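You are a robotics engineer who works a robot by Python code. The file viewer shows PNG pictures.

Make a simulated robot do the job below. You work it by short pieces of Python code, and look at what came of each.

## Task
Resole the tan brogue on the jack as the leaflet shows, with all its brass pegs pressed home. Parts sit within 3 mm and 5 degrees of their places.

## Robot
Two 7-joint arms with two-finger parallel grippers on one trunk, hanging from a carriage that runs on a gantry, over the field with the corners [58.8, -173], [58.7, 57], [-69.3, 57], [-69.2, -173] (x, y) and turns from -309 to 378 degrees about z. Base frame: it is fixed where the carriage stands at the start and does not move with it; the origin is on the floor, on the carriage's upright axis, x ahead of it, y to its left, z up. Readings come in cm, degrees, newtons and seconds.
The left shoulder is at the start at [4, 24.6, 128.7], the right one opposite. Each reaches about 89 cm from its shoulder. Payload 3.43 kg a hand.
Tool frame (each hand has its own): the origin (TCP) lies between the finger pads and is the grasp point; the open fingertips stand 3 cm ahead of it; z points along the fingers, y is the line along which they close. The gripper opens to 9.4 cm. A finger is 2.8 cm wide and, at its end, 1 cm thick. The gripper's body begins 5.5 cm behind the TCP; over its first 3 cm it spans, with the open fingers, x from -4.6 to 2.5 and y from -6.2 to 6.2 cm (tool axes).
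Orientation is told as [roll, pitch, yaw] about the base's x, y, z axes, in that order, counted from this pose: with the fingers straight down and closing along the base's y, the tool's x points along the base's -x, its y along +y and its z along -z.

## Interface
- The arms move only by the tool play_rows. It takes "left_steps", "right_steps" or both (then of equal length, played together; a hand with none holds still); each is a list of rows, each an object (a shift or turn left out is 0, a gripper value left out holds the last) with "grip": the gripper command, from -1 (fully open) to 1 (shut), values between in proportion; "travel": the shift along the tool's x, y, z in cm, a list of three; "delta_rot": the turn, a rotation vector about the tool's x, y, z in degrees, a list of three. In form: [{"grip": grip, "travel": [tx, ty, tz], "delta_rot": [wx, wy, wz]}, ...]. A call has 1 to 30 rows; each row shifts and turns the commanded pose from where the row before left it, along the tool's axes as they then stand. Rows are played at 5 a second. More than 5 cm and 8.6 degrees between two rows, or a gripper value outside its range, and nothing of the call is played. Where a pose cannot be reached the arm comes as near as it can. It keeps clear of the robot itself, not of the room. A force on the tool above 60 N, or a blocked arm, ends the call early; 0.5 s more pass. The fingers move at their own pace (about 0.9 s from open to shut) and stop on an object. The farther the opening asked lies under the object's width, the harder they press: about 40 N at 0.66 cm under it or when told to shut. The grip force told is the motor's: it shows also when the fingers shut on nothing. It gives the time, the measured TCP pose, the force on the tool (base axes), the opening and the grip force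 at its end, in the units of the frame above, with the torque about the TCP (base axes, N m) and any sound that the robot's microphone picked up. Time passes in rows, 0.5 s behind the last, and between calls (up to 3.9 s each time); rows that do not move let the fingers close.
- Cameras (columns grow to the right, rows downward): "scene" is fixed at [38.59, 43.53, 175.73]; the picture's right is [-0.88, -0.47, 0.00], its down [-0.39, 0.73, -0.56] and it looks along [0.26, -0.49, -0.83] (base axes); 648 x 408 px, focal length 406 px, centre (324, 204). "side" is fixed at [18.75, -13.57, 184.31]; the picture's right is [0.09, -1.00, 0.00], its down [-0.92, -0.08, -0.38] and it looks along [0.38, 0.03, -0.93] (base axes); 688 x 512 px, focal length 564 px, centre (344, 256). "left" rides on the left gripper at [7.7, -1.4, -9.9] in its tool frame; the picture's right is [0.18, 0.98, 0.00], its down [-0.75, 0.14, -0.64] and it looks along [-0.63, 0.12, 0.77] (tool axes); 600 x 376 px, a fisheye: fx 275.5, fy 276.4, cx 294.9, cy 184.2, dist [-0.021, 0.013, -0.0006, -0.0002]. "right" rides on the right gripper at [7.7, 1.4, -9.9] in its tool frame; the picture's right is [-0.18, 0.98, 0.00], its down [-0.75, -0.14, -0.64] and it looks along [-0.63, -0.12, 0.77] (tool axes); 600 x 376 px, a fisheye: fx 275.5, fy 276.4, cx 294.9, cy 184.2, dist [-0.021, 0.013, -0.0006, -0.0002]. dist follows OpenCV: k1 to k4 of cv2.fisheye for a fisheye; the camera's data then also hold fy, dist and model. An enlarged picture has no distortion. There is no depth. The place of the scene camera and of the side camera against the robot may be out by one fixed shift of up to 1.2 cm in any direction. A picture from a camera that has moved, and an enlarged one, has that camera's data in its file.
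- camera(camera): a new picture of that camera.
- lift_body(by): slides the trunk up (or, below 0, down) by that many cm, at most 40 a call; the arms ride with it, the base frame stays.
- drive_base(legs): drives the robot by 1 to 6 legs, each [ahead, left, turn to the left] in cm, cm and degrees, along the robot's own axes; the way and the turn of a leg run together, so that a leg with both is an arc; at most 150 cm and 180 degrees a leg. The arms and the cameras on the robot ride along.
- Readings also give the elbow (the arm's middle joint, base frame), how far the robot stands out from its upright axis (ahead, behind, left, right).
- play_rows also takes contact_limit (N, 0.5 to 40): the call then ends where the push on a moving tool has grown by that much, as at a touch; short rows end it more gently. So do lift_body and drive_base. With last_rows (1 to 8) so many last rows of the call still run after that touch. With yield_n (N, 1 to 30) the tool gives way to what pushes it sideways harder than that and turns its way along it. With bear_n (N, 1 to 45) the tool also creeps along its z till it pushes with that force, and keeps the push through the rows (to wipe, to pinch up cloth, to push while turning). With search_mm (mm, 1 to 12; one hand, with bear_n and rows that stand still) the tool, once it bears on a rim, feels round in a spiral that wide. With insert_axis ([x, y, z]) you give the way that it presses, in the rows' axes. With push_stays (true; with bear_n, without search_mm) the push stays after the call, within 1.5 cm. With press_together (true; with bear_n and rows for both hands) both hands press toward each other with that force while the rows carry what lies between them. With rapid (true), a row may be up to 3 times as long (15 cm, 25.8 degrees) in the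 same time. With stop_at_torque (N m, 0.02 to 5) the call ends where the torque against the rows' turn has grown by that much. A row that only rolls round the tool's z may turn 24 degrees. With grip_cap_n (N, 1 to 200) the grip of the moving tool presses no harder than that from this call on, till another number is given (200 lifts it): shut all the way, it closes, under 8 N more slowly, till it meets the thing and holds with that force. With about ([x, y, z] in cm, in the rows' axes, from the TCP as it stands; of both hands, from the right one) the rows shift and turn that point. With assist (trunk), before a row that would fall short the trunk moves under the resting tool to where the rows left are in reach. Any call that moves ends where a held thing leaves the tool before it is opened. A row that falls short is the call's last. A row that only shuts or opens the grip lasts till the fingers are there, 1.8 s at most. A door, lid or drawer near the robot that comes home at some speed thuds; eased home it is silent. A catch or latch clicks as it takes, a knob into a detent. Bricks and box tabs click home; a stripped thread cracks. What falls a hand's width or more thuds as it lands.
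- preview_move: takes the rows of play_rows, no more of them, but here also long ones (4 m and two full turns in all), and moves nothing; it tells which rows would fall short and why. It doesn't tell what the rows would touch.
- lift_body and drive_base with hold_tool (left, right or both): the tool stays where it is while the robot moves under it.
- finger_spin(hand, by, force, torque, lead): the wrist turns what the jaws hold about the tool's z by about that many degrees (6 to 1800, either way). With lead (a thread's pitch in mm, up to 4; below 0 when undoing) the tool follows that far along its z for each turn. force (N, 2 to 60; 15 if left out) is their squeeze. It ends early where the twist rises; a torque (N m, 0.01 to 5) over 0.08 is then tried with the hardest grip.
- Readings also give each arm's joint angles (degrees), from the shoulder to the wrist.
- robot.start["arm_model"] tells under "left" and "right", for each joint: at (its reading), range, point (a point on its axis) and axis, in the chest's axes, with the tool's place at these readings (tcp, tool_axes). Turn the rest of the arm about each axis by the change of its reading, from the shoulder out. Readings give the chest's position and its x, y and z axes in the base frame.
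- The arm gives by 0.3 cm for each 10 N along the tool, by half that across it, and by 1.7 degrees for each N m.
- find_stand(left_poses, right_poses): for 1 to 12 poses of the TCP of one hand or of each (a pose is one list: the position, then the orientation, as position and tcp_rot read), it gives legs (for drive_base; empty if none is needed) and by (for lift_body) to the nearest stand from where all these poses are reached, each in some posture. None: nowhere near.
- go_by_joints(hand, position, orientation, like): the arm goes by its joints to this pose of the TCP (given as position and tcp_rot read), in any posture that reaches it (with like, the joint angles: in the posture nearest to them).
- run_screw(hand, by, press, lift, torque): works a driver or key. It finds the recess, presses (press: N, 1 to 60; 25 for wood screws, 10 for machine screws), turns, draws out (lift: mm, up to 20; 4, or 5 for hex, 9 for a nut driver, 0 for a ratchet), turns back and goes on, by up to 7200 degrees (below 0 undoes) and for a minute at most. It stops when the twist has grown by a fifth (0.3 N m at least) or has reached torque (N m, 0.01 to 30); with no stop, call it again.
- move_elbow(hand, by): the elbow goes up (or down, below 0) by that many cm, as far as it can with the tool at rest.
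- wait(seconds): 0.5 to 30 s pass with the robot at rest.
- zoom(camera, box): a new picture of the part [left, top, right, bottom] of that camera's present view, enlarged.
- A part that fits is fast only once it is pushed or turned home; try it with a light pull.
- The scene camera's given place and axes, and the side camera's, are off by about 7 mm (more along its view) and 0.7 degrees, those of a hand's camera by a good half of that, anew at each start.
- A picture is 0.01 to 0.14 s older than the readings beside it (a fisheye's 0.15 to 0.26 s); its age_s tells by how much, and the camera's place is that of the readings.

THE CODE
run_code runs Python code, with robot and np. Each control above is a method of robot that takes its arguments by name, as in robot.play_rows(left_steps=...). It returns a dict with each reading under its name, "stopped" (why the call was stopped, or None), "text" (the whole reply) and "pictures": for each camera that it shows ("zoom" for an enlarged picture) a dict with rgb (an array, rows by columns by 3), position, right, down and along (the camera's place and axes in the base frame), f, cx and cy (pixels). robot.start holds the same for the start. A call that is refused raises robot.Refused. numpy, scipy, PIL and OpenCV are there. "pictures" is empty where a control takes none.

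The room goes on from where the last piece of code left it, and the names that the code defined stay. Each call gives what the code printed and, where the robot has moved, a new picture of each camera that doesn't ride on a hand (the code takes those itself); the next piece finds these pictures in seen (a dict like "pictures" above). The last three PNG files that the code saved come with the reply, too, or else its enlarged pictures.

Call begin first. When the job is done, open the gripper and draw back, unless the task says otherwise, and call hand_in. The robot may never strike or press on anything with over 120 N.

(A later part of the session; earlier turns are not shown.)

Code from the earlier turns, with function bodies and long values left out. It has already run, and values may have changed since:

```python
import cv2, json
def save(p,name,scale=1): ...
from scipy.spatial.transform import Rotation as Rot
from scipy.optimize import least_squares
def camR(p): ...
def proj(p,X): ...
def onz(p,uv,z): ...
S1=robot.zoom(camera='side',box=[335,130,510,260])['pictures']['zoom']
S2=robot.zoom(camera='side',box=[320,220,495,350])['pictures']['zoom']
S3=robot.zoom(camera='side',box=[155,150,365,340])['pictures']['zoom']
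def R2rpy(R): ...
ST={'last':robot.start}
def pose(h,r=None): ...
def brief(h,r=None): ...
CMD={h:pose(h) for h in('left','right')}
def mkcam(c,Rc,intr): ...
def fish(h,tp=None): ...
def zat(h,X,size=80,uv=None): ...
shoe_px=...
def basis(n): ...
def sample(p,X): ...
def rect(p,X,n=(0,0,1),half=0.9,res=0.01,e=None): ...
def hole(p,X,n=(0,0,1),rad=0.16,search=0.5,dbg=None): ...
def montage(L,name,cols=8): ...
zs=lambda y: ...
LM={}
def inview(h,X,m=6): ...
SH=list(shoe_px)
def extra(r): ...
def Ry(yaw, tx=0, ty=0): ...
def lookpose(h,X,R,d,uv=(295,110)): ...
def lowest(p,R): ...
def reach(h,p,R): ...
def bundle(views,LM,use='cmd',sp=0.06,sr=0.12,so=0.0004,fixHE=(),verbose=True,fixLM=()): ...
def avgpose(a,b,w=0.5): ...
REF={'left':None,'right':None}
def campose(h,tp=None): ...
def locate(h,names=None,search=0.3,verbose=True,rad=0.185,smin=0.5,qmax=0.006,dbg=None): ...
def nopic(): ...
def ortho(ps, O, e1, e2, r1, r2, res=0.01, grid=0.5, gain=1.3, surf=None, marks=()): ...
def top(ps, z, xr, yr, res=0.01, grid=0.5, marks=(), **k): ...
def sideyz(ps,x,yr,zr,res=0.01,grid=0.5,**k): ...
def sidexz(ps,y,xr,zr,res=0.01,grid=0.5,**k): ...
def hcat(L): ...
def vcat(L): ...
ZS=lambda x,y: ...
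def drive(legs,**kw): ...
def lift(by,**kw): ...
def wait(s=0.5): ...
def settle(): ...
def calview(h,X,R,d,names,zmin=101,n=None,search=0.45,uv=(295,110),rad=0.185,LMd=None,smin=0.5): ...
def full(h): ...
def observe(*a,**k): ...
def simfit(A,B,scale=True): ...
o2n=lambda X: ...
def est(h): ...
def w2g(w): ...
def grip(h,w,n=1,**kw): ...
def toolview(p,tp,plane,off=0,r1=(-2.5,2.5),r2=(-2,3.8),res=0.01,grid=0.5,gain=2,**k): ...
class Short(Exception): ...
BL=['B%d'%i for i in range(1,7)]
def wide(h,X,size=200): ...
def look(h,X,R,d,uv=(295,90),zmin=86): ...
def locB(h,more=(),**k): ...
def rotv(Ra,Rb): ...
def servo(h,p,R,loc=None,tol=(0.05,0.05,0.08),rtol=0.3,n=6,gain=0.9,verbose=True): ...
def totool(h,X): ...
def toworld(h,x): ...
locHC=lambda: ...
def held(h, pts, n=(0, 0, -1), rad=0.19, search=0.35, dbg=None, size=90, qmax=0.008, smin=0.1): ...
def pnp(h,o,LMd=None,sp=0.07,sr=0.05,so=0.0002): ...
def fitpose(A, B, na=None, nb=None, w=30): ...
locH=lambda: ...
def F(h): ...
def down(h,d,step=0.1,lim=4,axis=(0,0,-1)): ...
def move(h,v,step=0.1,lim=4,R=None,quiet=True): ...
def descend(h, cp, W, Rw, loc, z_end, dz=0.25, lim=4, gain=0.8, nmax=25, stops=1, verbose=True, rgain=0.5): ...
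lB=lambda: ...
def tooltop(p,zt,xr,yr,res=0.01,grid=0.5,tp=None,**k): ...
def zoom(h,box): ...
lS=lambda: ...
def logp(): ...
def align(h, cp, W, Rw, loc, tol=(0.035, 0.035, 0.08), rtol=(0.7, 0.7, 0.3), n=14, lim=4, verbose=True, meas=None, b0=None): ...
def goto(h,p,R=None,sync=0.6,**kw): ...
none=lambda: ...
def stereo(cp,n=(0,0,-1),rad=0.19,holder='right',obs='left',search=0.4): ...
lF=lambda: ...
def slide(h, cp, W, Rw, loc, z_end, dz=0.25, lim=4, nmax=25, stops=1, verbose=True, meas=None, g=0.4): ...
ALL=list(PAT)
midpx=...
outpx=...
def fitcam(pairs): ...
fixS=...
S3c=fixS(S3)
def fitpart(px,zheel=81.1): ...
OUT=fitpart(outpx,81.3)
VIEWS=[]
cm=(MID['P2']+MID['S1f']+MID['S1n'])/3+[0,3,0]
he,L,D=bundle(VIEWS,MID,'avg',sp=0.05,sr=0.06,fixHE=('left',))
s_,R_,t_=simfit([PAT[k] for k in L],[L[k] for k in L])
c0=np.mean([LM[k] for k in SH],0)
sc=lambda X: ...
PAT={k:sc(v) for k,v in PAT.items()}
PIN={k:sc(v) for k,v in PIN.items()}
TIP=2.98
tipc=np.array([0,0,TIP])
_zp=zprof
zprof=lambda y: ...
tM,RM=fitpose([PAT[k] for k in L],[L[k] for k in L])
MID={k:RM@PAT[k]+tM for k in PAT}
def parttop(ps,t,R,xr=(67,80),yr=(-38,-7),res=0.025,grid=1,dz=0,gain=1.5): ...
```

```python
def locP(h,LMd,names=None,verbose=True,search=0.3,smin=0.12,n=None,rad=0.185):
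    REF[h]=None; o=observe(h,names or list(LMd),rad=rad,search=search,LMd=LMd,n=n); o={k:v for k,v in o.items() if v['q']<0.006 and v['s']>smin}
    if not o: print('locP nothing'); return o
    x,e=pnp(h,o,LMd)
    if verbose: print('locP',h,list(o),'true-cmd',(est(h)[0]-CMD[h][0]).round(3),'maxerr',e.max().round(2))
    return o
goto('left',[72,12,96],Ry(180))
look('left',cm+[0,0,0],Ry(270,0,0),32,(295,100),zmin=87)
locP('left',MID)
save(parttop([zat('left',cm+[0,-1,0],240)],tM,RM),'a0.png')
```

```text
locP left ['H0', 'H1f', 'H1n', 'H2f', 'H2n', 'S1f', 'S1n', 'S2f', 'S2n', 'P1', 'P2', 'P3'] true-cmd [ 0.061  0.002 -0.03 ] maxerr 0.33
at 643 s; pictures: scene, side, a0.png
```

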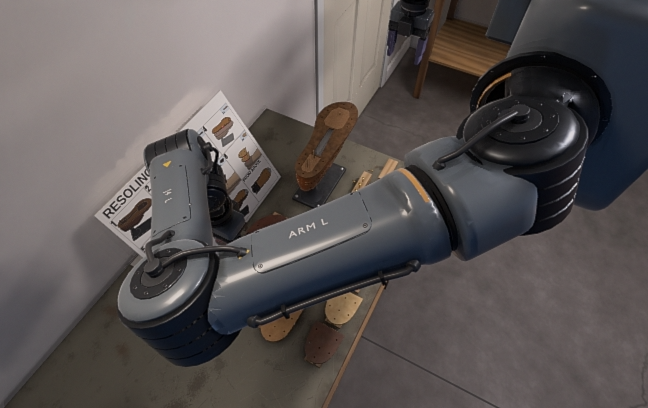

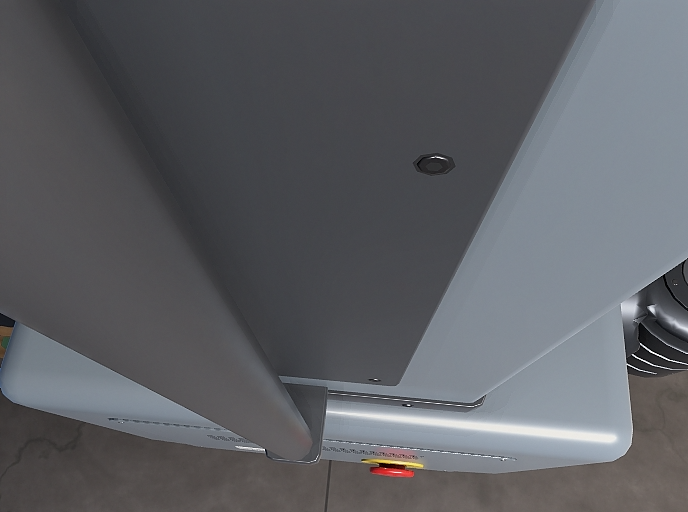

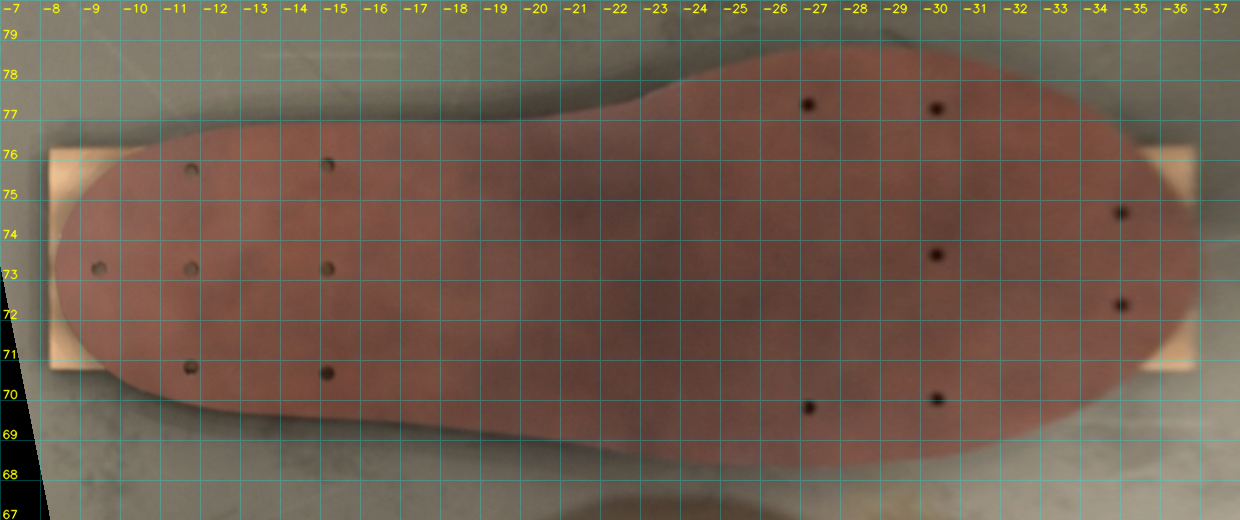

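```python
RgS=Rot.from_euler('x',-9.7,degrees=True).as_matrix()@Ry(270-2.3)   # grip in the shoe's frame
GS=np.array([73.12,-18.3,95.50])
print(RgS[:,0],RgS[:,1],RgS[:,2])
def pickpose(t,R,below): return R@(GS+RgS[:,2]*below)+t, R@RgS
Wm,Rm=pickpose(tM,RM,0.40); print(Wm,R2rpy(Rm))
goto('left',Wm+[0,0,4]-Rm@tipc,Rm)
lM=lambda:locP('left',MID,verbose=False)
align('left',tipc,Wm+[0,0,1.2],Rm,lM,tol=0.12,n=4)
align('left',tipc,Wm,Rm,lM,tol=(0.08,0.15,0.05),rtol=(0.7,0.5,0.5),n=8)
locP('left',MID)
a0=zat('left',toworld('left',tipc),230)
save(a0,'a0.png',1.3)
```

```text
[ 0.04   0.985 -0.168] [ 0.999 -0.04   0.007] [ 0.    -0.168 -0.986]
[76.234 15.089 80.905] [  0.354  -6.515 -92.344]
align 1 err [ 0.034 -0.052 -0.071] [-0.03  0.07  0.06] F [ 0.6 -0.6 -0.4]
align 2 err [-0.026 -0.035  0.032] [-0.07  0.08  0.02] F [-0.1 -0.1  0.5]
locP left ['H1f', 'H1n', 'H2f', 'H2n', 'P1', 'P2'] true-cmd [-0.043  0.128  0.008] maxerr 0.43
at 652 s; pictures: scene, side, a0.png
```

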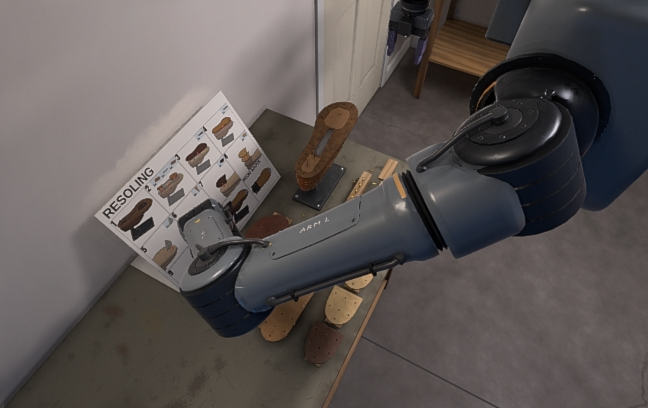

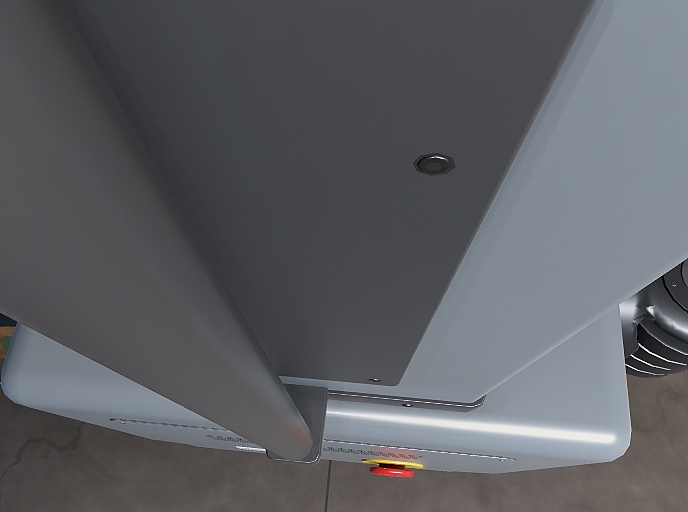

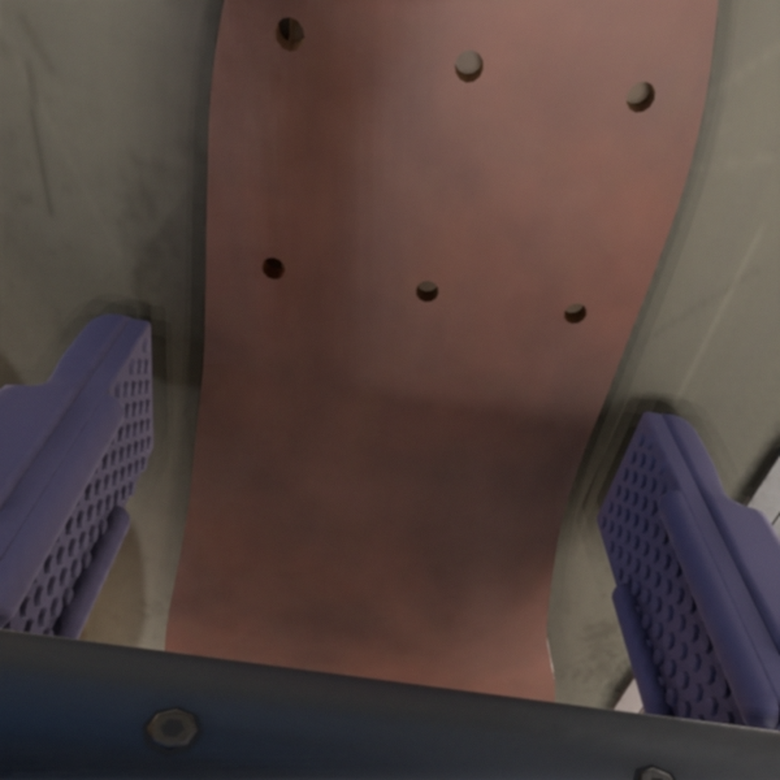

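```python
def fitrigid(h,P,t0,R0_,names=None,search=0.35,rad=0.185,smin=0.12,sp=0.5,sr=3,n=None,verbose=True,qmax=0.006,size=100):
    # pose of a rigid hole pattern P as camera h sees it
    Ld={k:R0_@P[k]+t0 for k in (names or P)}
    o=observe(h,list(Ld),rad=rad,search=search,LMd=Ld,n=R0_@np.array([0,0,1.]) if n is None else n,size=size); o={k:v for k,v in o.items() if v['q']<qmax and v['s']>smin}
    ks=list(o)
    if not ks: print('fitrigid: nothing seen'); return t0,R0_,o
    X0=np.array([Ld[k] for k in ks]); m=X0.mean(0); Dc=np.array([o[k]['dc'] for k in ks]); c,Rc=campose(h)
    def f(x):
        Q=((X0-m)@Rot.from_rotvec(x[3:]).as_matrix().T+m+x[:3]-c)@Rc; Q/=np.linalg.norm(Q,axis=1,keepdims=True)
        return np.r_[(Q-Dc).ravel()/0.0002,x[:3]/sp,np.degrees(x[3:])/sr]
    s=least_squares(f,np.zeros(6),loss='soft_l1',f_scale=2,x_scale=[1,1,1,.05,.05,.05]); dR=Rot.from_rotvec(s.x[3:]).as_matrix()
    e=np.linalg.norm(s.fun[:-6].reshape(-1,3),axis=1)*0.2
    if verbose: print('fitrigid',len(ks),'shift',s.x[:3].round(3),np.degrees(s.x[3:]).round(2),'err med/max',np.median(e).round(2),e.max().round(2))
    return dR@(t0-m)+m+s.x[:3],dR@R0_,o
def intool(h,t,R): a,B=est(h); return B.T@(t-a),B.T@R
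def outtool(h,t,R): a,B=est(h); return B@t+a,B@R
PT=intool('left',tM,RM)
grip('left',0,n=3,grip_cap_n=40)
HH=['H1f','H1n','H2f','H2n','P1','P2']
settle(); t,R,o=fitrigid('left',PAT,*outtool('left',*PT),names=HH); PT=intool('left',t,R)
goto('left',CMD['left'][0]+[0,0,2],step=0.5)
settle(); t,R,o=fitrigid('left',PAT,*outtool('left',*PT),names=HH); PT=intool('left',t,R); brief('left')
wait(2); t,R,o=fitrigid('left',PAT,*outtool('left',*PT),names=HH); PT=intool('left',t,R)
nopic()
```

```text
left width 7.76 gf 40.8 F [0.4, 0.2, -0.5]
fitrigid 6 shift [-0.06  -0.009  0.007] [ 0.05 -0.2   0.16] err med/max 0.11 0.2
fitrigid 6 shift [-0.     0.     0.009] [ 0.01 -0.13  0.01] err med/max 0.1 0.17
left pos [76.03, 15.29, 85.94] rot [0.1, -6.7, -92.3] F [0.2, -0.4, -0.8] T [0.05, 0.02, 0.06] w 7.76 gf 40.1 q [57.1, 39.7, -98.8, 73.9, -50.4, -9.9, 28.1] stop None
fitrigid 6 shift [-0.    0.    0.01] [ 0.1   0.01 -0.  ] err med/max 0.1 0.2
at 658 s; pictures: scene, side, none.png
```

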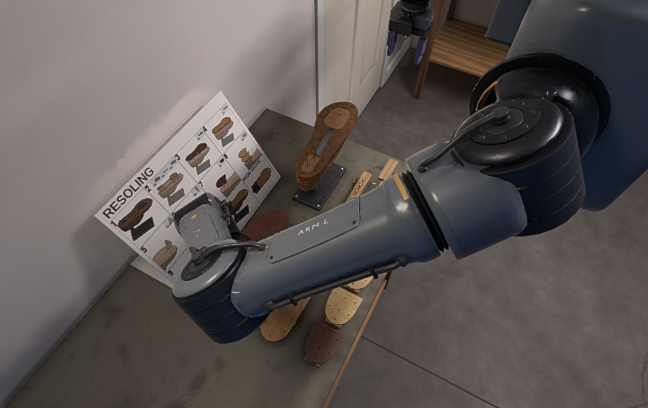

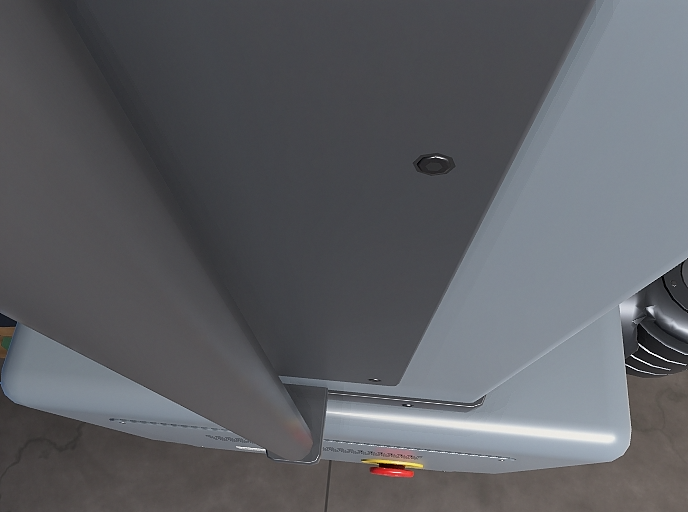

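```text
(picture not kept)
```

```python
goto('left',[75,15,104],step=1.5)
goto('right',[73,-38,111],Ry(90,0,-8))
OBS={}
def post(h,LMd=None,names=None):
    o=locP(h,LMd or LM,names or SH,smin=0.12); tp=est(h); c,Rc=campose(h)
    ob=observe(h,BL,rad=0.15,search=0.35); ob={k:v for k,v in ob.items() if v['q']<0.008 and v['s']>0.2}
    ref={k:c+(Rc@v['dc'])*np.linalg.norm(LM[k]-c) for k,v in ob.items()}
    print('bench refs',{k:(ref[k]-LM[k]).round(2) for k in ref})
    OBS[h]=dict(tp=tp,ref=ref,q=ST['last'][h+'_joint angles'],ch=ST['last']['chest position'],rd=pose(h))
def repost(h,verbose=False):
    # keep the observer's pose up to date from the still holes on the bench
    O=OBS[h]; settle(); REF[h]=(ST['last'],O['tp'])
    ks=list(O['ref']); ks=[ks[0],ks[-1]] if len(ks)>2 else ks
    ob=observe(h,ks,rad=0.15,search=0.35,LMd=O['ref'],size=60); ob={k:v for k,v in ob.items() if v['q']<0.008 and v['s']>0.2}
    d=np.array([v['X']-O['ref'][k] for k,v in ob.items()]) if ob else np.zeros((1,3))
    moved=np.abs(np.array(ST['last'][h+'_joint angles'])-O['q']).max()
    if verbose or np.abs(d).max()>0.02 or not ob: print('   observer drift',d.round(3).tolist(),'dq',round(moved,1),'dchest',np.round(np.array(ST['last']['chest position'])-O['ch'],2))
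    return d
post('right')
save(full('right'),'a0.png',1.5)
cpM=PT[1]@((PAT['P1']+PAT['P2'])/2)+PT[0]; RwM=PT[1].T; WM=(PAT['P1']+PAT['P2'])/2
goto('left',WM+[0,0,6]-RwM@cpM,RwM,step=1.5); repost('right',True); brief('left')
save(full('right'),'a1.png',1.5)
```

```text
locP right ['H1f', 'H1n', 'H2f', 'H2n', 'S1f', 'S1n', 'S2f', 'S2n', 'Tf', 'Tn'] true-cmd [ 0.008 -0.073  0.028] maxerr 0.2
bench refs {'B1': array([0.09, 0.08, 0.03]), 'B2': array([0.1 , 0.08, 0.03]), 'B3': array([0.1 , 0.08, 0.02]), 'B4': array([0.09, 0.08, 0.02]), 'B5': array([0.09, 0.07, 0.01]), 'B6': array([0.08, 0.07, 0.01])}
   observer drift [[-0.0, 0.004, 0.0], [0.002, -0.013, 0.0]] dq 1.2 dchest [ 0.17  0.01 -0.93]
left pos [73.3, -17.68, 103.67] rot [0.5, -9.6, -92.6] F [0.5, 0.6, -0.3] T [0.01, -0.01, 0.03] w 7.76 gf 40.1 q [75.3, 6.1, -97.3, 85.2, -70.2, -11.8, 74.1] stop None
at 670 s; pictures: scene, side, a0.png, a1.png
```

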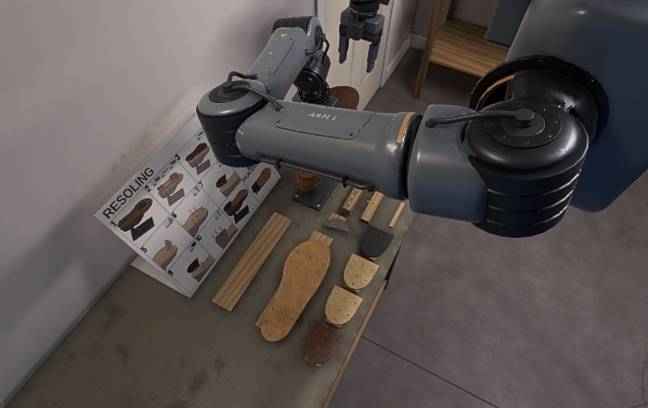

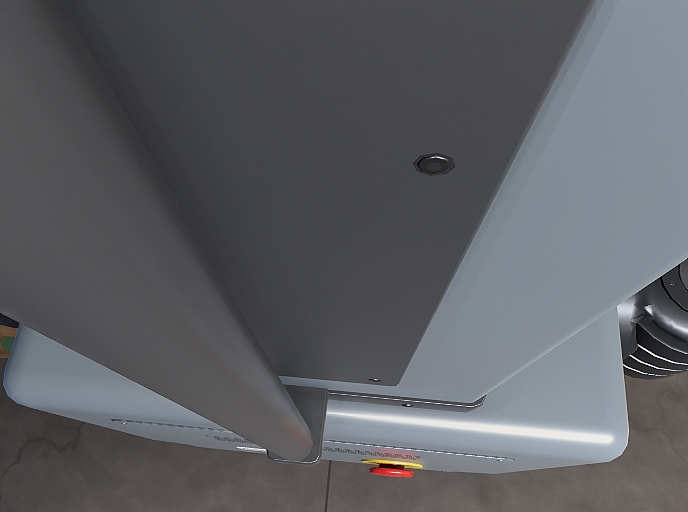

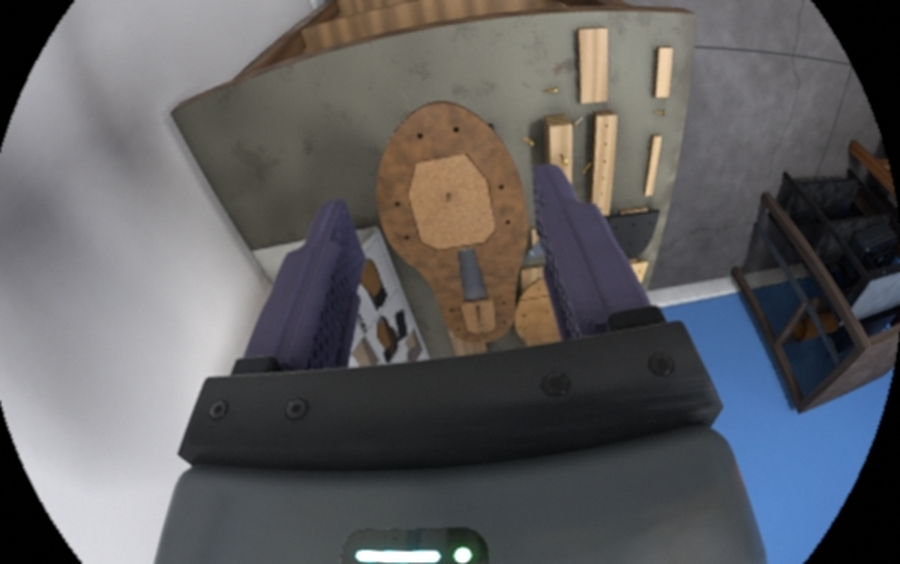

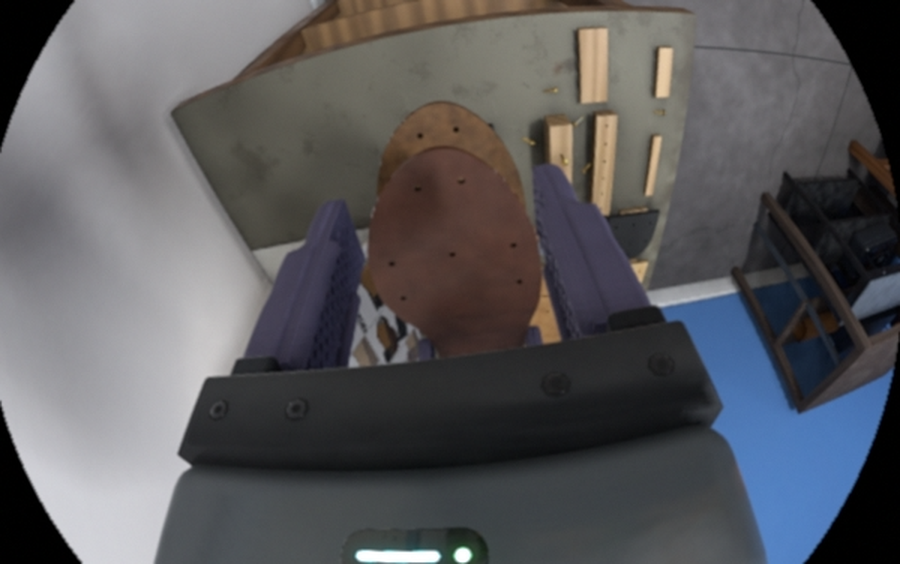

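```python
BREF=dict(OBS['right']['ref'])
goto('right',[73,-36.5,110],Ry(90,0,-23)); grip('right',9.4)
def post2(h,names,LMs=None):
    LMd=dict(BREF); LMd.update({k:(LMs or LM)[k] for k in names}); REF[h]=None
    o=observe(h,names,rad=0.185,search=0.3,LMd=LMd); o.update(observe(h,BL,rad=0.15,search=0.35,LMd=LMd)); o={k:v for k,v in o.items() if v['q']<0.007 and v['s']>0.12}
    x,e=pnp(h,o,LMd); print('post2',list(o),e.round(2),(est(h)[0]-CMD[h][0]).round(2))
    c,Rc=campose(h); ref={k:c+(Rc@v['dc'])*np.linalg.norm(LMd[k]-c) for k,v in o.items() if k in BL}
    OBS[h]=dict(tp=est(h),ref=ref,q=ST['last'][h+'_joint angles'],ch=ST['last']['chest position'],rd=pose(h))
post2('right',['Tf','Tn'])
def seepart(holder,obs,P,PT,names=None,verbose=False,**k):
    REF[holder]=None; repost(obs)
    t,R,o=fitrigid(obs,P,*outtool(holder,*PT),names=names,verbose=verbose,**k)
    Rh=R@PT[1].T; REF[holder]=(ST['last'],(t-Rh@PT[0],Rh)); return t,R,o
goto('left',WM+[0,0,4.3]-RwM@cpM,RwM,step=1)
t,R,o=seepart('left','right',PAT,PT,verbose=True); print(list(o))
for k in('P1','P2','P3'): print(k,R@PAT[k]+t-PAT[k])
save(np.rot90(zat('right',[73.3,-22,100],150)['rgb'],2),'a0.png',1.3)
```

```text
right width 9.41 gf 0.0 F [-1.4, 0.0, 0.3]
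post2 ['B1', 'B2', 'B3', 'B4', 'B5', 'B6'] [0.17 0.1  0.06 0.05 0.03 0.06] [-0.08  0.05  0.06]
fitrigid 5 shift [0.134 0.219 0.067] [ 0.77 -0.31  0.19] err med/max 0.07 0.15
['S1f', 'S1n', 'S2f', 'S2n', 'P3']
P1 [ 0.031 -0.022  4.528]
P2 [ 0.056 -0.022  4.483]
P3 [ 0.165 -0.045  4.279]
at 675 s; pictures: scene, side, a0.png
```

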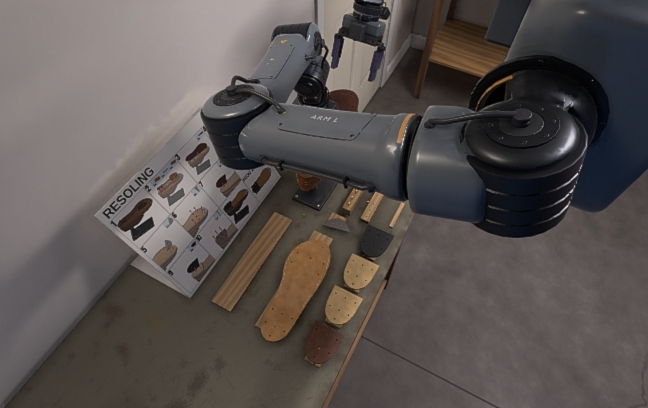

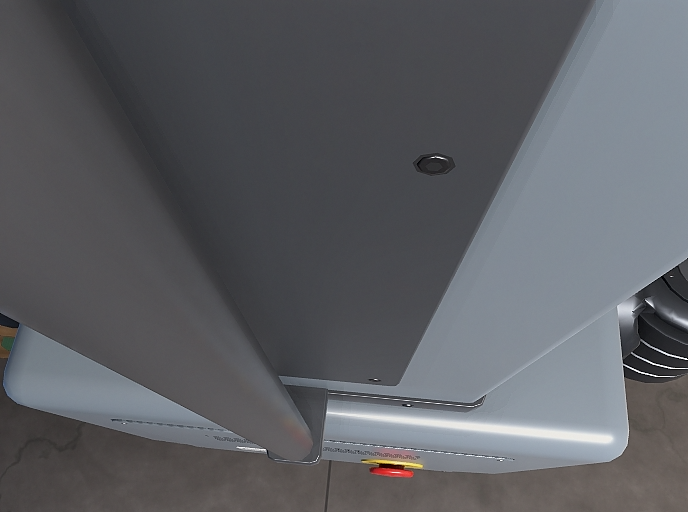

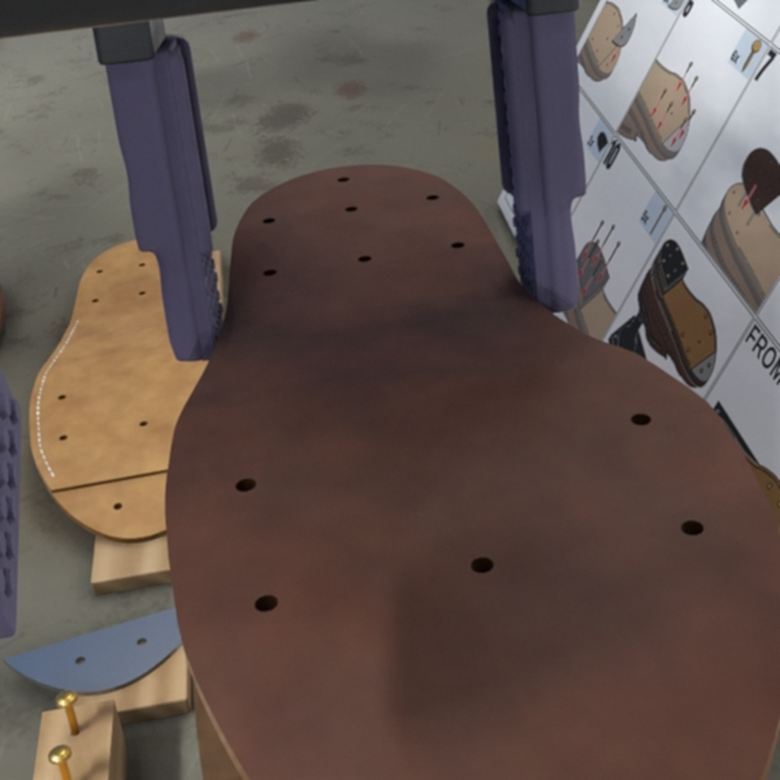

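```python
goto('left',CMD['left'][0]+[0,0,1.5]); goto('left',CMD['left'][0]+[0,26,0],step=1.5)
goto('right',[73,-38.5,110],Ry(90,0,-20)); post('right'); BREF=dict(OBS['right']['ref'])
goto('left',WM+[0,0,6]-RwM@cpM,RwM,step=1.5); goto('left',WM+[0,0,4.2]-RwM@cpM,RwM,step=1)
t,R,o=seepart('left','right',PAT,PT,verbose=True,qmax=0.012,size=70); print({k:(round(v['q'],4),round(v['r'],3)) for k,v in o.items()})
for k in('P1','P2','P3'): print(k,R@PAT[k]+t-PAT[k])
print('holder true-read',est('left')[0]-pose('left')[0],rotv(est('left')[1],pose('left')[1]))
nopic()
```

```text
!! off target [ 0.272 -0.384  0.395] 0.05
locP right ['H0', 'H1f', 'H1n', 'H2f', 'H2n', 'S1f', 'S1n', 'S2f', 'S2n'] true-cmd [-0.003  0.083  0.022] maxerr 7.26
bench refs {'B1': array([0.14, 0.08, 0.02]), 'B2': array([0.14, 0.08, 0.02]), 'B3': array([0.13, 0.08, 0.01]), 'B4': array([0.12, 0.08, 0.01]), 'B5': array([0.12, 0.08, 0.01]), 'B6': array([0.11, 0.08, 0.  ])}
   observer drift [[0.023, -0.029, 0.0], [0.014, -0.016, 0.0]] dq 0.1 dchest [-0.06  0.07  0.03]
fitrigid 11 shift [ 0.038  0.038 -0.081] [ 1.21 -0.06  0.03] err med/max 0.04 0.09
{'H1n': (np.float64(0.0019), np.float64(0.185)), 'H2f': (np.float64(0.0019), np.float64(0.185)), 'H2n': (np.float64(0.0016), np.float64(0.187)), 'S1f': (np.float64(0.0026), np.float64(0.192)), 'S1n': (np.float64(0.0027), np.float64(0.191)), 'S2f': (np.float64(0.0022), np.float64(0.191)), 'S2n': (np.float64(0.0022), np.float64(0.191)), 'Tf': (np.float64(0.0091), np.float64(0.199)), 'Tn': (np.float64(0.0113), np.float64(0.2)), 'P2': (np.float64(0.0012), np.float64(0.186)), 'P3': (np.float64(0.002), np.float64(0.192))}
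P1 [ 0.007 -0.034  4.418]
P2 [ 0.004 -0.035  4.33 ]
P3 [-0.013 -0.082  3.937]
holder true-read [0.049 0.012 0.077] [ 1.196 -0.078  0.046]
at 687 s; pictures: scene, side, none.png
```

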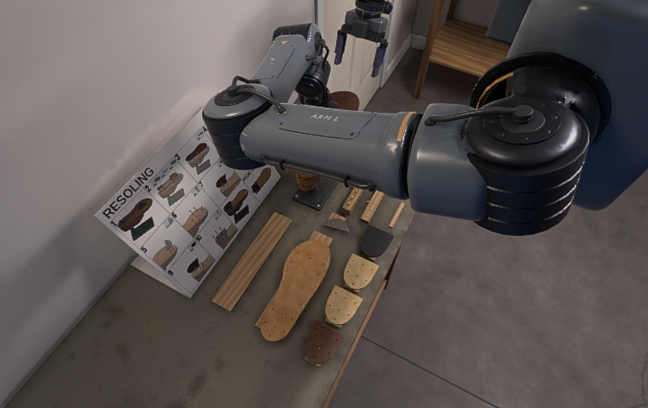

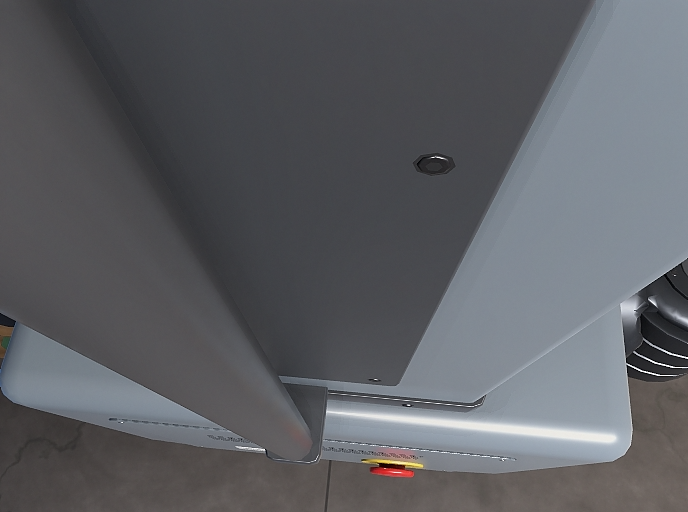

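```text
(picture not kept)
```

```python
def nshoe(y): s=(zprof(y+0.2)-zprof(y-0.2))/0.4; n=np.array([0,-float(s),1.]); return n/np.linalg.norm(n)
NRM={k:nshoe(PAT[k][1]) for k in PAT}
def observe(h,names,n=None,search=0.5,rad=0.16,dbg=None,size=100,LMd=None,Rn=None):
    settle(); LMd=LMd or LM; out={}; zs_=[]; fc=fish(h); UV={k:proj(fc,LMd[k])[0] for k in names}
    vis=[k for k in names if 6<UV[k][0]<594 and 6<UV[k][1]<232]
    for k in vis:
        X=LMd[k]; zz=None
        for c in zs_:
            uv=proj(c,X)[0]; mg=c['f']*(search+0.45)/np.linalg.norm(X-c['position'])
            if mg<uv[0]<600-mg and mg<uv[1]<600-mg: zz=c;break
        if zz is None:
            uv=UV[k]; near=np.array([UV[j] for j in vis if j not in out and np.abs(UV[j]-uv).max()<size*0.55])
            cen=np.clip((near.min(0)+near.max(0))/2,uv-size*0.25,uv+size*0.25); zz=zat(h,X,size,uv=cen); zs_.append(zz)
        nn=n if n is not None else (np.eye(3) if Rn is None else Rn)@NRM.get(k,np.array([0,0,1.]))
        d=hole(zz,X,nn,rad,search,dbg)
        if d is not None:
            d['dc']=np.array([(d['uv'][0]-zz['cx'])/zz['f'],(d['uv'][1]-zz['cy'])/zz['f'],1.]); d['dc']/=np.linalg.norm(d['dc']); out[k]=d
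    return out
_pnp0=pnp
def pnp(h,o,LMd=None,**k):
    o=dict(o); x,e=_pnp0(h,o,LMd,**k)
    while e.max()>0.9 and len(o)>3:
        o.pop(list(o)[int(e.argmax())]); x,e=_pnp0(h,o,LMd,**k)
    return x,e
def fitrigid(h,P,t0,R0_,names=None,search=0.35,rad=0.185,smin=0.12,sp=0.5,sr=3,n=None,verbose=True,qmax=0.007,size=80):
    Ld={k:R0_@P[k]+t0 for k in (names or P)}
    o=observe(h,list(Ld),rad=rad,search=search,LMd=Ld,n=n,Rn=R0_,size=size); o={k:v for k,v in o.items() if v['q']<qmax and v['s']>smin}
    if not o: print('fitrigid: nothing seen'); return t0,R0_,o
    c,Rc=campose(h)
    while True:
        ks=list(o); X0=np.array([Ld[k] for k in ks]); m=X0.mean(0); Dc=np.array([o[k]['dc'] for k in ks])
        def f(x):
            Q=((X0-m)@Rot.from_rotvec(x[3:]).as_matrix().T+m+x[:3]-c)@Rc; Q/=np.linalg.norm(Q,axis=1,keepdims=True)
            return np.r_[(Q-Dc).ravel()/0.0002,x[:3]/sp,np.degrees(x[3:])/sr]
        s=least_squares(f,np.zeros(6),loss='soft_l1',f_scale=2,x_scale=[1,1,1,.05,.05,.05]); dR=Rot.from_rotvec(s.x[3:]).as_matrix()
        e=np.linalg.norm(s.fun[:-6].reshape(-1,3),axis=1)*0.2
        if e.max()<0.9 or len(o)<=4: break
        o.pop(ks[int(e.argmax())])
    if verbose: print('fitrigid',len(ks),'shift',s.x[:3].round(3),np.degrees(s.x[3:]).round(2),'err med/max',np.median(e).round(2),e.max().round(2))
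    return dR@(t0-m)+m+s.x[:3],dR@R0_,o
def repost(h,verbose=False):
    O=OBS[h]; settle(); REF[h]=(ST['last'],O['tp']); t0,R0_=O['tp']
    ob=observe(h,list(O['ref']),rad=0.15,search=0.35,LMd=O['ref'],size=100); ob={k:v for k,v in ob.items() if v['q']<0.008 and v['s']>0.2}
    if not ob: print('   observer: no refs'); return
    P=np.array([O['ref'][k] for k in ob]); Dc=np.array([v['dc'] for v in ob.values()]); tp=lambda x:(t0+x[:3],Rot.from_rotvec(x[3:]).as_matrix()@R0_)
    def f(x):
        c,Rc=campose(h,tp(x)); Q=(P-c)@Rc; Q/=np.linalg.norm(Q,axis=1,keepdims=True); return np.r_[(Q-Dc).ravel()/0.00012,x[:3]/0.04,np.degrees(x[3:])/0.03]
    s=least_squares(f,np.zeros(6),x_scale=[1,1,1,.05,.05,.05]); REF[h]=(ST['last'],tp(s.x))
    if verbose or np.abs(s.x[:3]).max()>0.05: print('   observer shift',s.x[:3].round(3),np.degrees(s.x[3:]).round(3))
PS={}
def locSole():
    global PT,cpM
    t,R,o=seepart('left','right',PAT,PT); PS.update(t=t,R=R,n=len(o))
def pins(): return {k:(PS['R']@PAT[k]+PS['t']-PAT[k]).round(3) for k in('P1','P2','P3')}
# take up the creep into the grip's transform
REF['left']=None; PT=intool('left',t,R); cpM=PT[1]@WM+PT[0]; RwM=PT[1].T
align('left',cpM,WM+[0,0,3.6],RwM,locSole,tol=(0.04,0.04,0.08),rtol=(0.4,0.6,0.25),n=10); print(pins(),PS['n'])
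nopic()
```

```text
align 3 err [ 0.025  0.026 -0.037] [0.15 0.14 0.07] F [ 0.1 -0.3 -0.2]
{'P1': array([-0.023, -0.026,  3.633]), 'P2': array([-0.028, -0.026,  3.642]), 'P3': array([-0.051, -0.021,  3.681])} 14
at 692 s; pictures: scene, side, none.png
```

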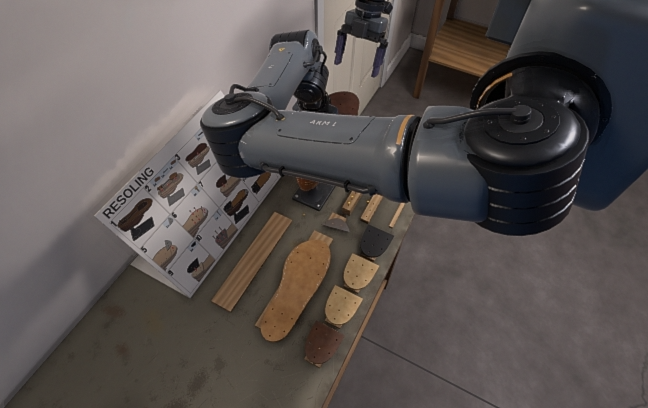

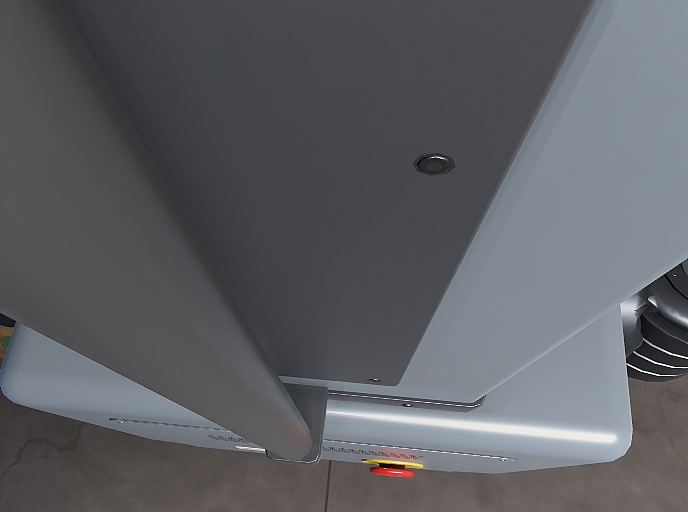

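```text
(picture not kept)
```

```python
def locSoleV(): locSole(); print('     ',pins(),PS['n'])
X,ns=slide('left',cpM,WM,RwM,locSoleV,WM[2]+2.2,dz=0.25,lim=5,stops=2)
save(zat('left',toworld('left',cpM),130),'a0.png')
```

```text
{'P1': array([-0.024, -0.027,  3.633]), 'P2': array([-0.028, -0.026,  3.642]), 'P3': array([-0.051, -0.022,  3.682])} 14
 z 98.70 exy [0.026 0.026] F [ 0.1 -0.3 -0.2]
      {'P1': array([-0.043,  0.015,  3.293]), 'P2': array([-0.046,  0.015,  3.295]), 'P3': array([-0.068,  0.016,  3.303])} 14
 z 98.36 exy [ 0.045 -0.015] F [-0.5  1.2 -0.2]
      {'P1': array([ 0.032, -0.011,  3.052]), 'P2': array([ 0.028, -0.011,  3.034]), 'P3': array([ 0.002, -0.022,  2.953])} 14
 z 98.11 exy [-0.03   0.011] F [-0.3 -1.3 -1.6]
      {'P1': array([ 0.015, -0.011,  2.904]), 'P2': array([ 0.01 , -0.011,  2.883]), 'P3': array([-0.016, -0.024,  2.79 ])} 13
 z 97.96 exy [-0.012  0.011] F [ 0.7 -0.5 -0.3]
      {'P1': array([-0.003,  0.013,  2.733]), 'P2': array([-0.01 ,  0.013,  2.697]), 'P3': array([-0.046, -0.008,  2.538])} 13
 z 97.78 exy [ 0.006 -0.013] F [ 0.6 -2.4 -0.6]
      {'P1': array([ 0.032, -0.031,  2.57 ]), 'P2': array([ 0.035, -0.032,  2.488]), 'P3': array([ 0.049, -0.075,  2.12 ])} 9
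 z 97.59 exy [-0.033  0.031] F [-2.9  0.7 -1.7]
      {'P1': array([0.045, 0.011, 2.451]), 'P2': array([0.04 , 0.01 , 2.346]), 'P3': array([ 0.011, -0.045,  1.878])} 3
 z 97.46 exy [-0.042 -0.01 ] F [-0.3  0.3 -0.7]
      {'P1': array([0.037, 0.013, 2.229]), 'P2': array([0.032, 0.012, 2.127]), 'P3': array([ 0.001, -0.042,  1.673])} 9
 z 97.24 exy [-0.035 -0.012] F [ 0.5  0.6 -0.4]
at 705 s; pictures: scene, side, a0.png
```

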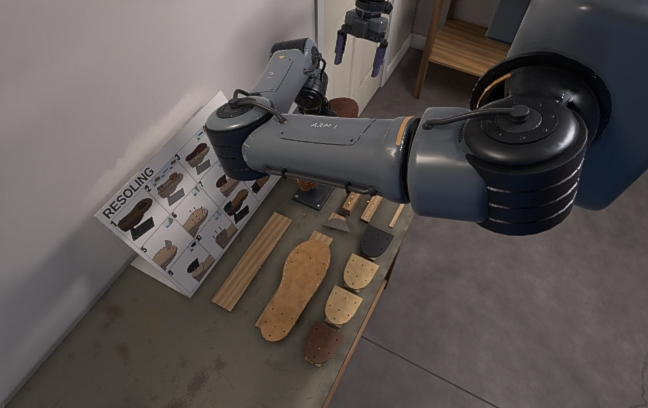

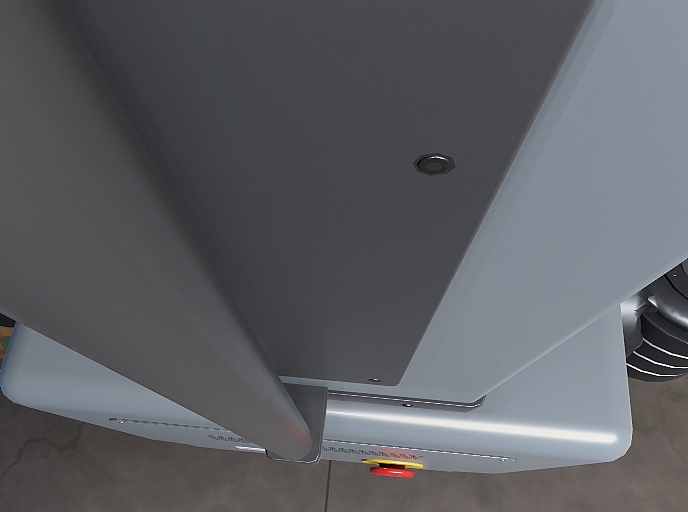

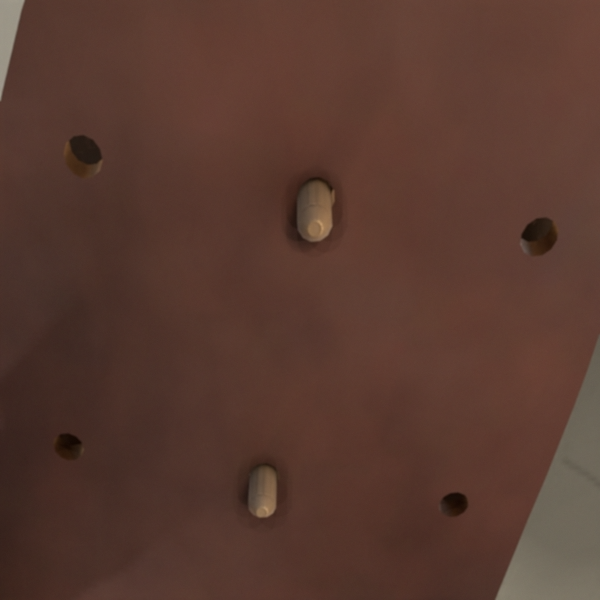

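```python
def track(holder,obs,P,names=None,**k):
    global PT
    REF[holder]=None; repost(obs); t,R,o=fitrigid(obs,P,*outtool(holder,*PT),names=names,verbose=False,**k)
    if len(o)>=4: PT=intool(holder,t,R)
    PS.update(t=t,R=R,n=len(o)); return t,R
def thread(holder,obs,P,W,h_end,dz=0.25,lim=5,stops=2,nmax=20,g=0.4,rg=0.7,show=('P1','P2','P3'),**k):
    # W: point of the pattern (shoe frame) that is lowered along its upright till it is h_end above its place in the pattern
    ns=0; W=np.array(W,float)
    for i in range(nmax):
        t,R=track(holder,obs,P,**k); X=R@W+t; e=np.r_[W[:2]-X[:2],0]; hgt=X[2]-W[2]; er=rotv(np.eye(3),R); f=F(holder)
        print(' h %.2f'%hgt,{q:(R@P[q]+t-P[q]).round(2).tolist() for q in show},'er',er.round(1),'F',f,PS['n'])
        if hgt<=h_end+0.03 or ns>=stops: break
        d=min(dz(hgt) if callable(dz) else dz,hgt-h_end)
        if np.abs(er).max()>0.9: d*=0.2
        dR=Rot.from_rotvec(np.radians(er*rg*(np.abs(er)>[0.25,0.5,0.15]))).as_matrix(); p0,Ra=CMD[holder]
        v=g*e+[0,0,-d]+np.r_[np.clip(f[:2]*(np.abs(f[:2])>1.5)*0.012,-.08,.08),0]+(dR-np.eye(3))@(p0-X)
        if not move(holder,v,step=0.12 if d<0.45 else 0.25,lim=lim,R=dR@Ra): ns+=1; print(' contact')
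    return hgt,ns
PT=(lambda:(REF.__setitem__('left',None),intool('left',PS['t'],PS['R']))[1])()
thread('left','right',PAT,WM,0.3,dz=0.3)
save(hcat([zat('left',toworld('left',cpM),170)['rgb'],np.rot90(zat('right',[73.3,-28,97.5],140)['rgb'],2)]),'a0.png')
```

```text
h 2.20 {'P1': [0.03, 0.0, 2.25], 'P2': [0.02, 0.0, 2.14], 'P3': [0.01, -0.05, 1.68]} er [-1.8  0.2  0. ] F [ 0.5  0.6 -0.4] 12
 h 2.06 {'P1': [0.03, 0.03, 2.08], 'P2': [0.03, 0.03, 2.03], 'P3': [0.0, 0.0, 1.84]} er [-0.7  0.3  0.1] F [ 0.9 -0.3 -0.2] 12
 h 1.85 {'P1': [0.02, -0.02, 1.86], 'P2': [0.02, -0.02, 1.84], 'P3': [-0.0, -0.03, 1.73]} er [-0.4  0.1  0.1] F [ 0.  -0.1 -0.4] 12
 h 1.44 {'P1': [-0.0, -0.01, 1.46], 'P2': [-0.01, -0.01, 1.42], 'P3': [-0.04, -0.03, 1.29]} er [-0.5  0.2  0.1] F [ 1.3  0.5 -0.5] 12
 h 1.33 {'P1': [-0.01, -0.02, 1.35], 'P2': [-0.01, -0.02, 1.3], 'P3': [-0.02, -0.04, 1.09]} er [-0.8  0.4  0. ] F [ 2.3  1.5 -0.8] 12
 h 0.99 {'P1': [-0.01, 0.0, 1.0], 'P2': [-0.0, 0.0, 0.98], 'P3': [0.0, -0.01, 0.91]} er [-0.3  0.3 -0.1] F [ 0.5  0.4 -1.6] 11
 h 0.73 {'P1': [0.02, -0.01, 0.72], 'P2': [0.02, -0.01, 0.73], 'P3': [0.03, -0.0, 0.77]} er [ 0.1  0.1 -0.1] F [ 0.2  2.1 -1.4] 11
 contact
 h 0.52 {'P1': [0.03, -0.01, 0.52], 'P2': [0.03, -0.01, 0.52], 'P3': [0.03, -0.0, 0.54]} er [ 0.1  0.1 -0. ] F [ 0.   0.2 -0.6] 10
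 contact
 h 0.53 {'P1': [0.02, 0.01, 0.53], 'P2': [0.02, 0.01, 0.53], 'P3': [0.03, 0.01, 0.52]} er [-0.   0.1 -0. ] F [ 0.4  1.8 -0.2] 10
at 719 s; pictures: scene, side, a0.png
```

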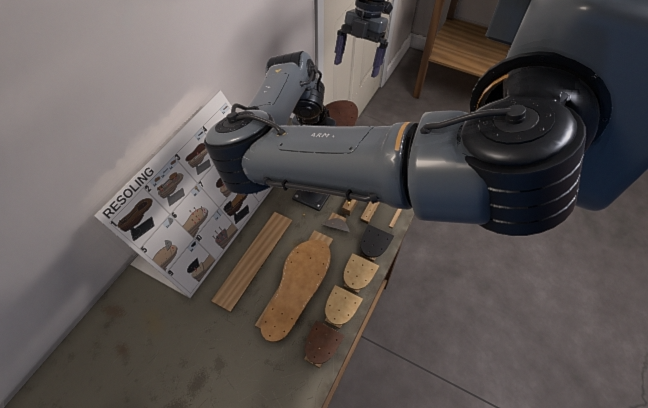

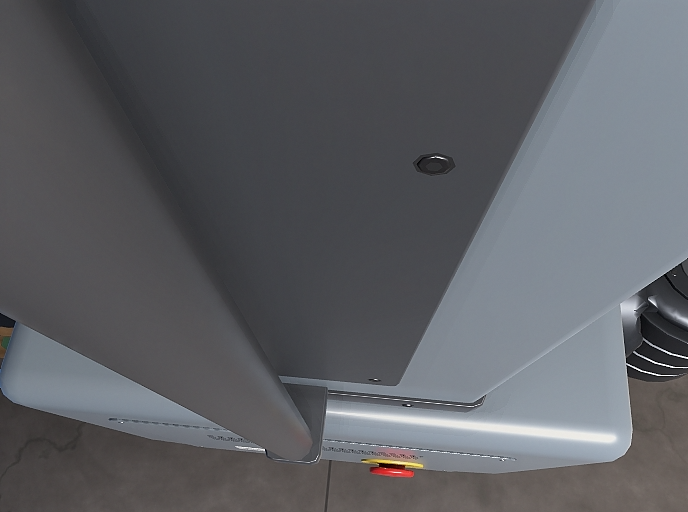

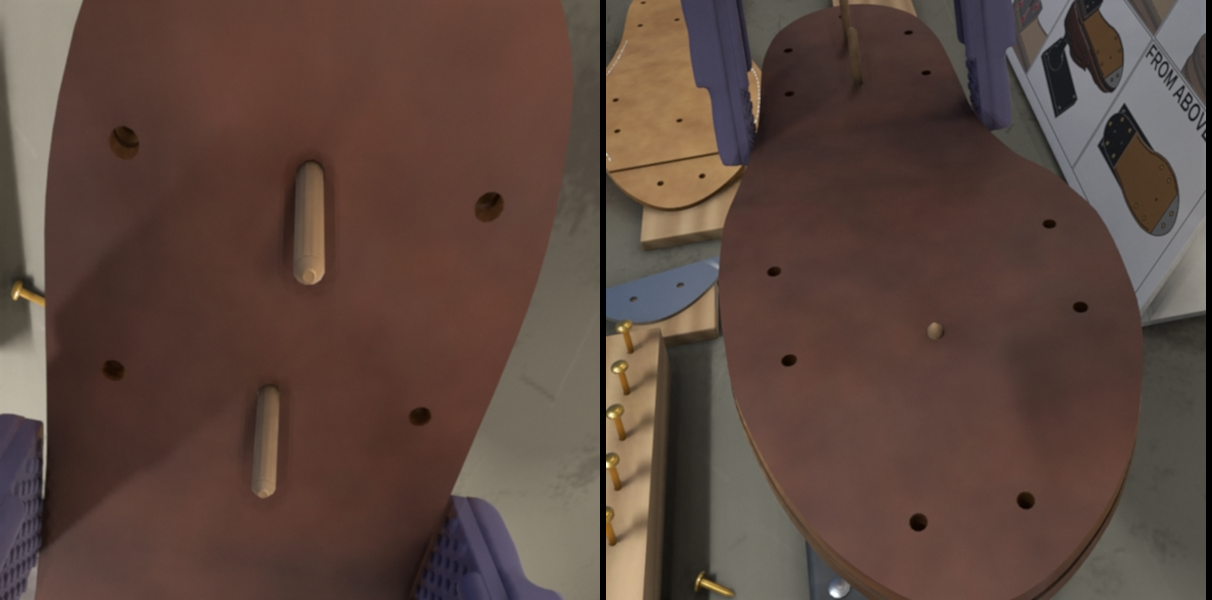

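```python
grip('left',9.4,n=3); goto('left',CMD['left'][0]+[0,0.5,5],step=1)
repost('right',True); t,R,o=fitrigid('right',PAT,np.array([0,0,0.33]),np.eye(3)); print({k:(R@PAT[k]+t-PAT[k]).round(3) for k in('H0','P2','S1f','S1n','Tf')})
nopic()
```

```text
left width 9.42 gf 0.0 F [-0.1, -0.5, -0.4]
   observer shift [ 0.005 -0.008  0.017] [0.009 0.001 0.003]
fitrigid 10 shift [ 0.002 -0.016  0.032] [ 0.02 -0.06 -0.1 ] err med/max 0.03 0.14
{'H0': array([ 0.03 , -0.016,  0.368]), 'P2': array([ 0.019, -0.016,  0.365]), 'S1f': array([-0.005, -0.024,  0.365]), 'S1n': array([-0.005, -0.01 ,  0.357]), 'Tf': array([-0.018, -0.019,  0.359])}
at 723 s; pictures: scene, side, none.png
```

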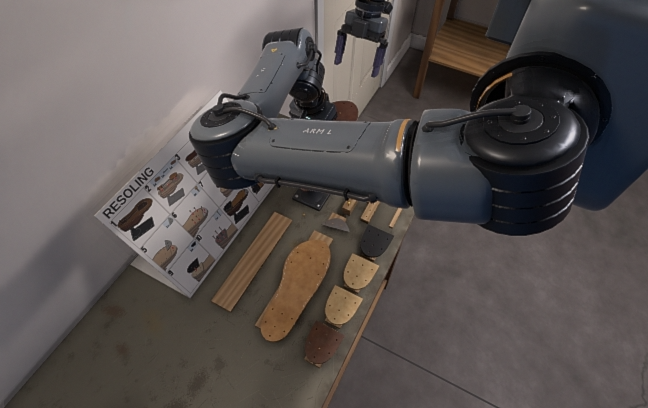

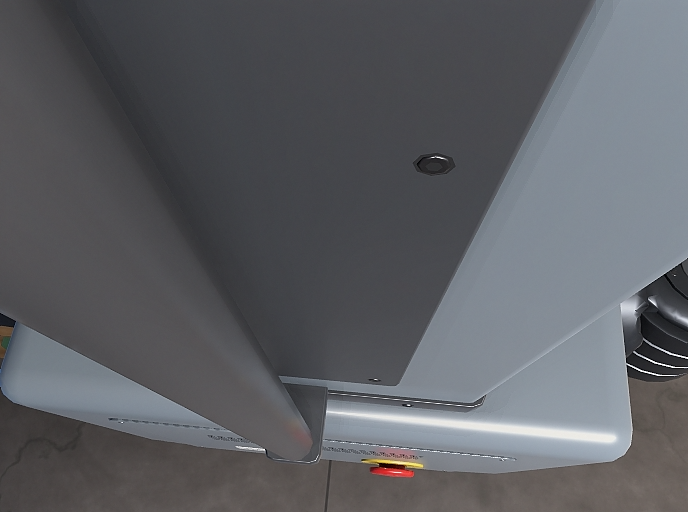

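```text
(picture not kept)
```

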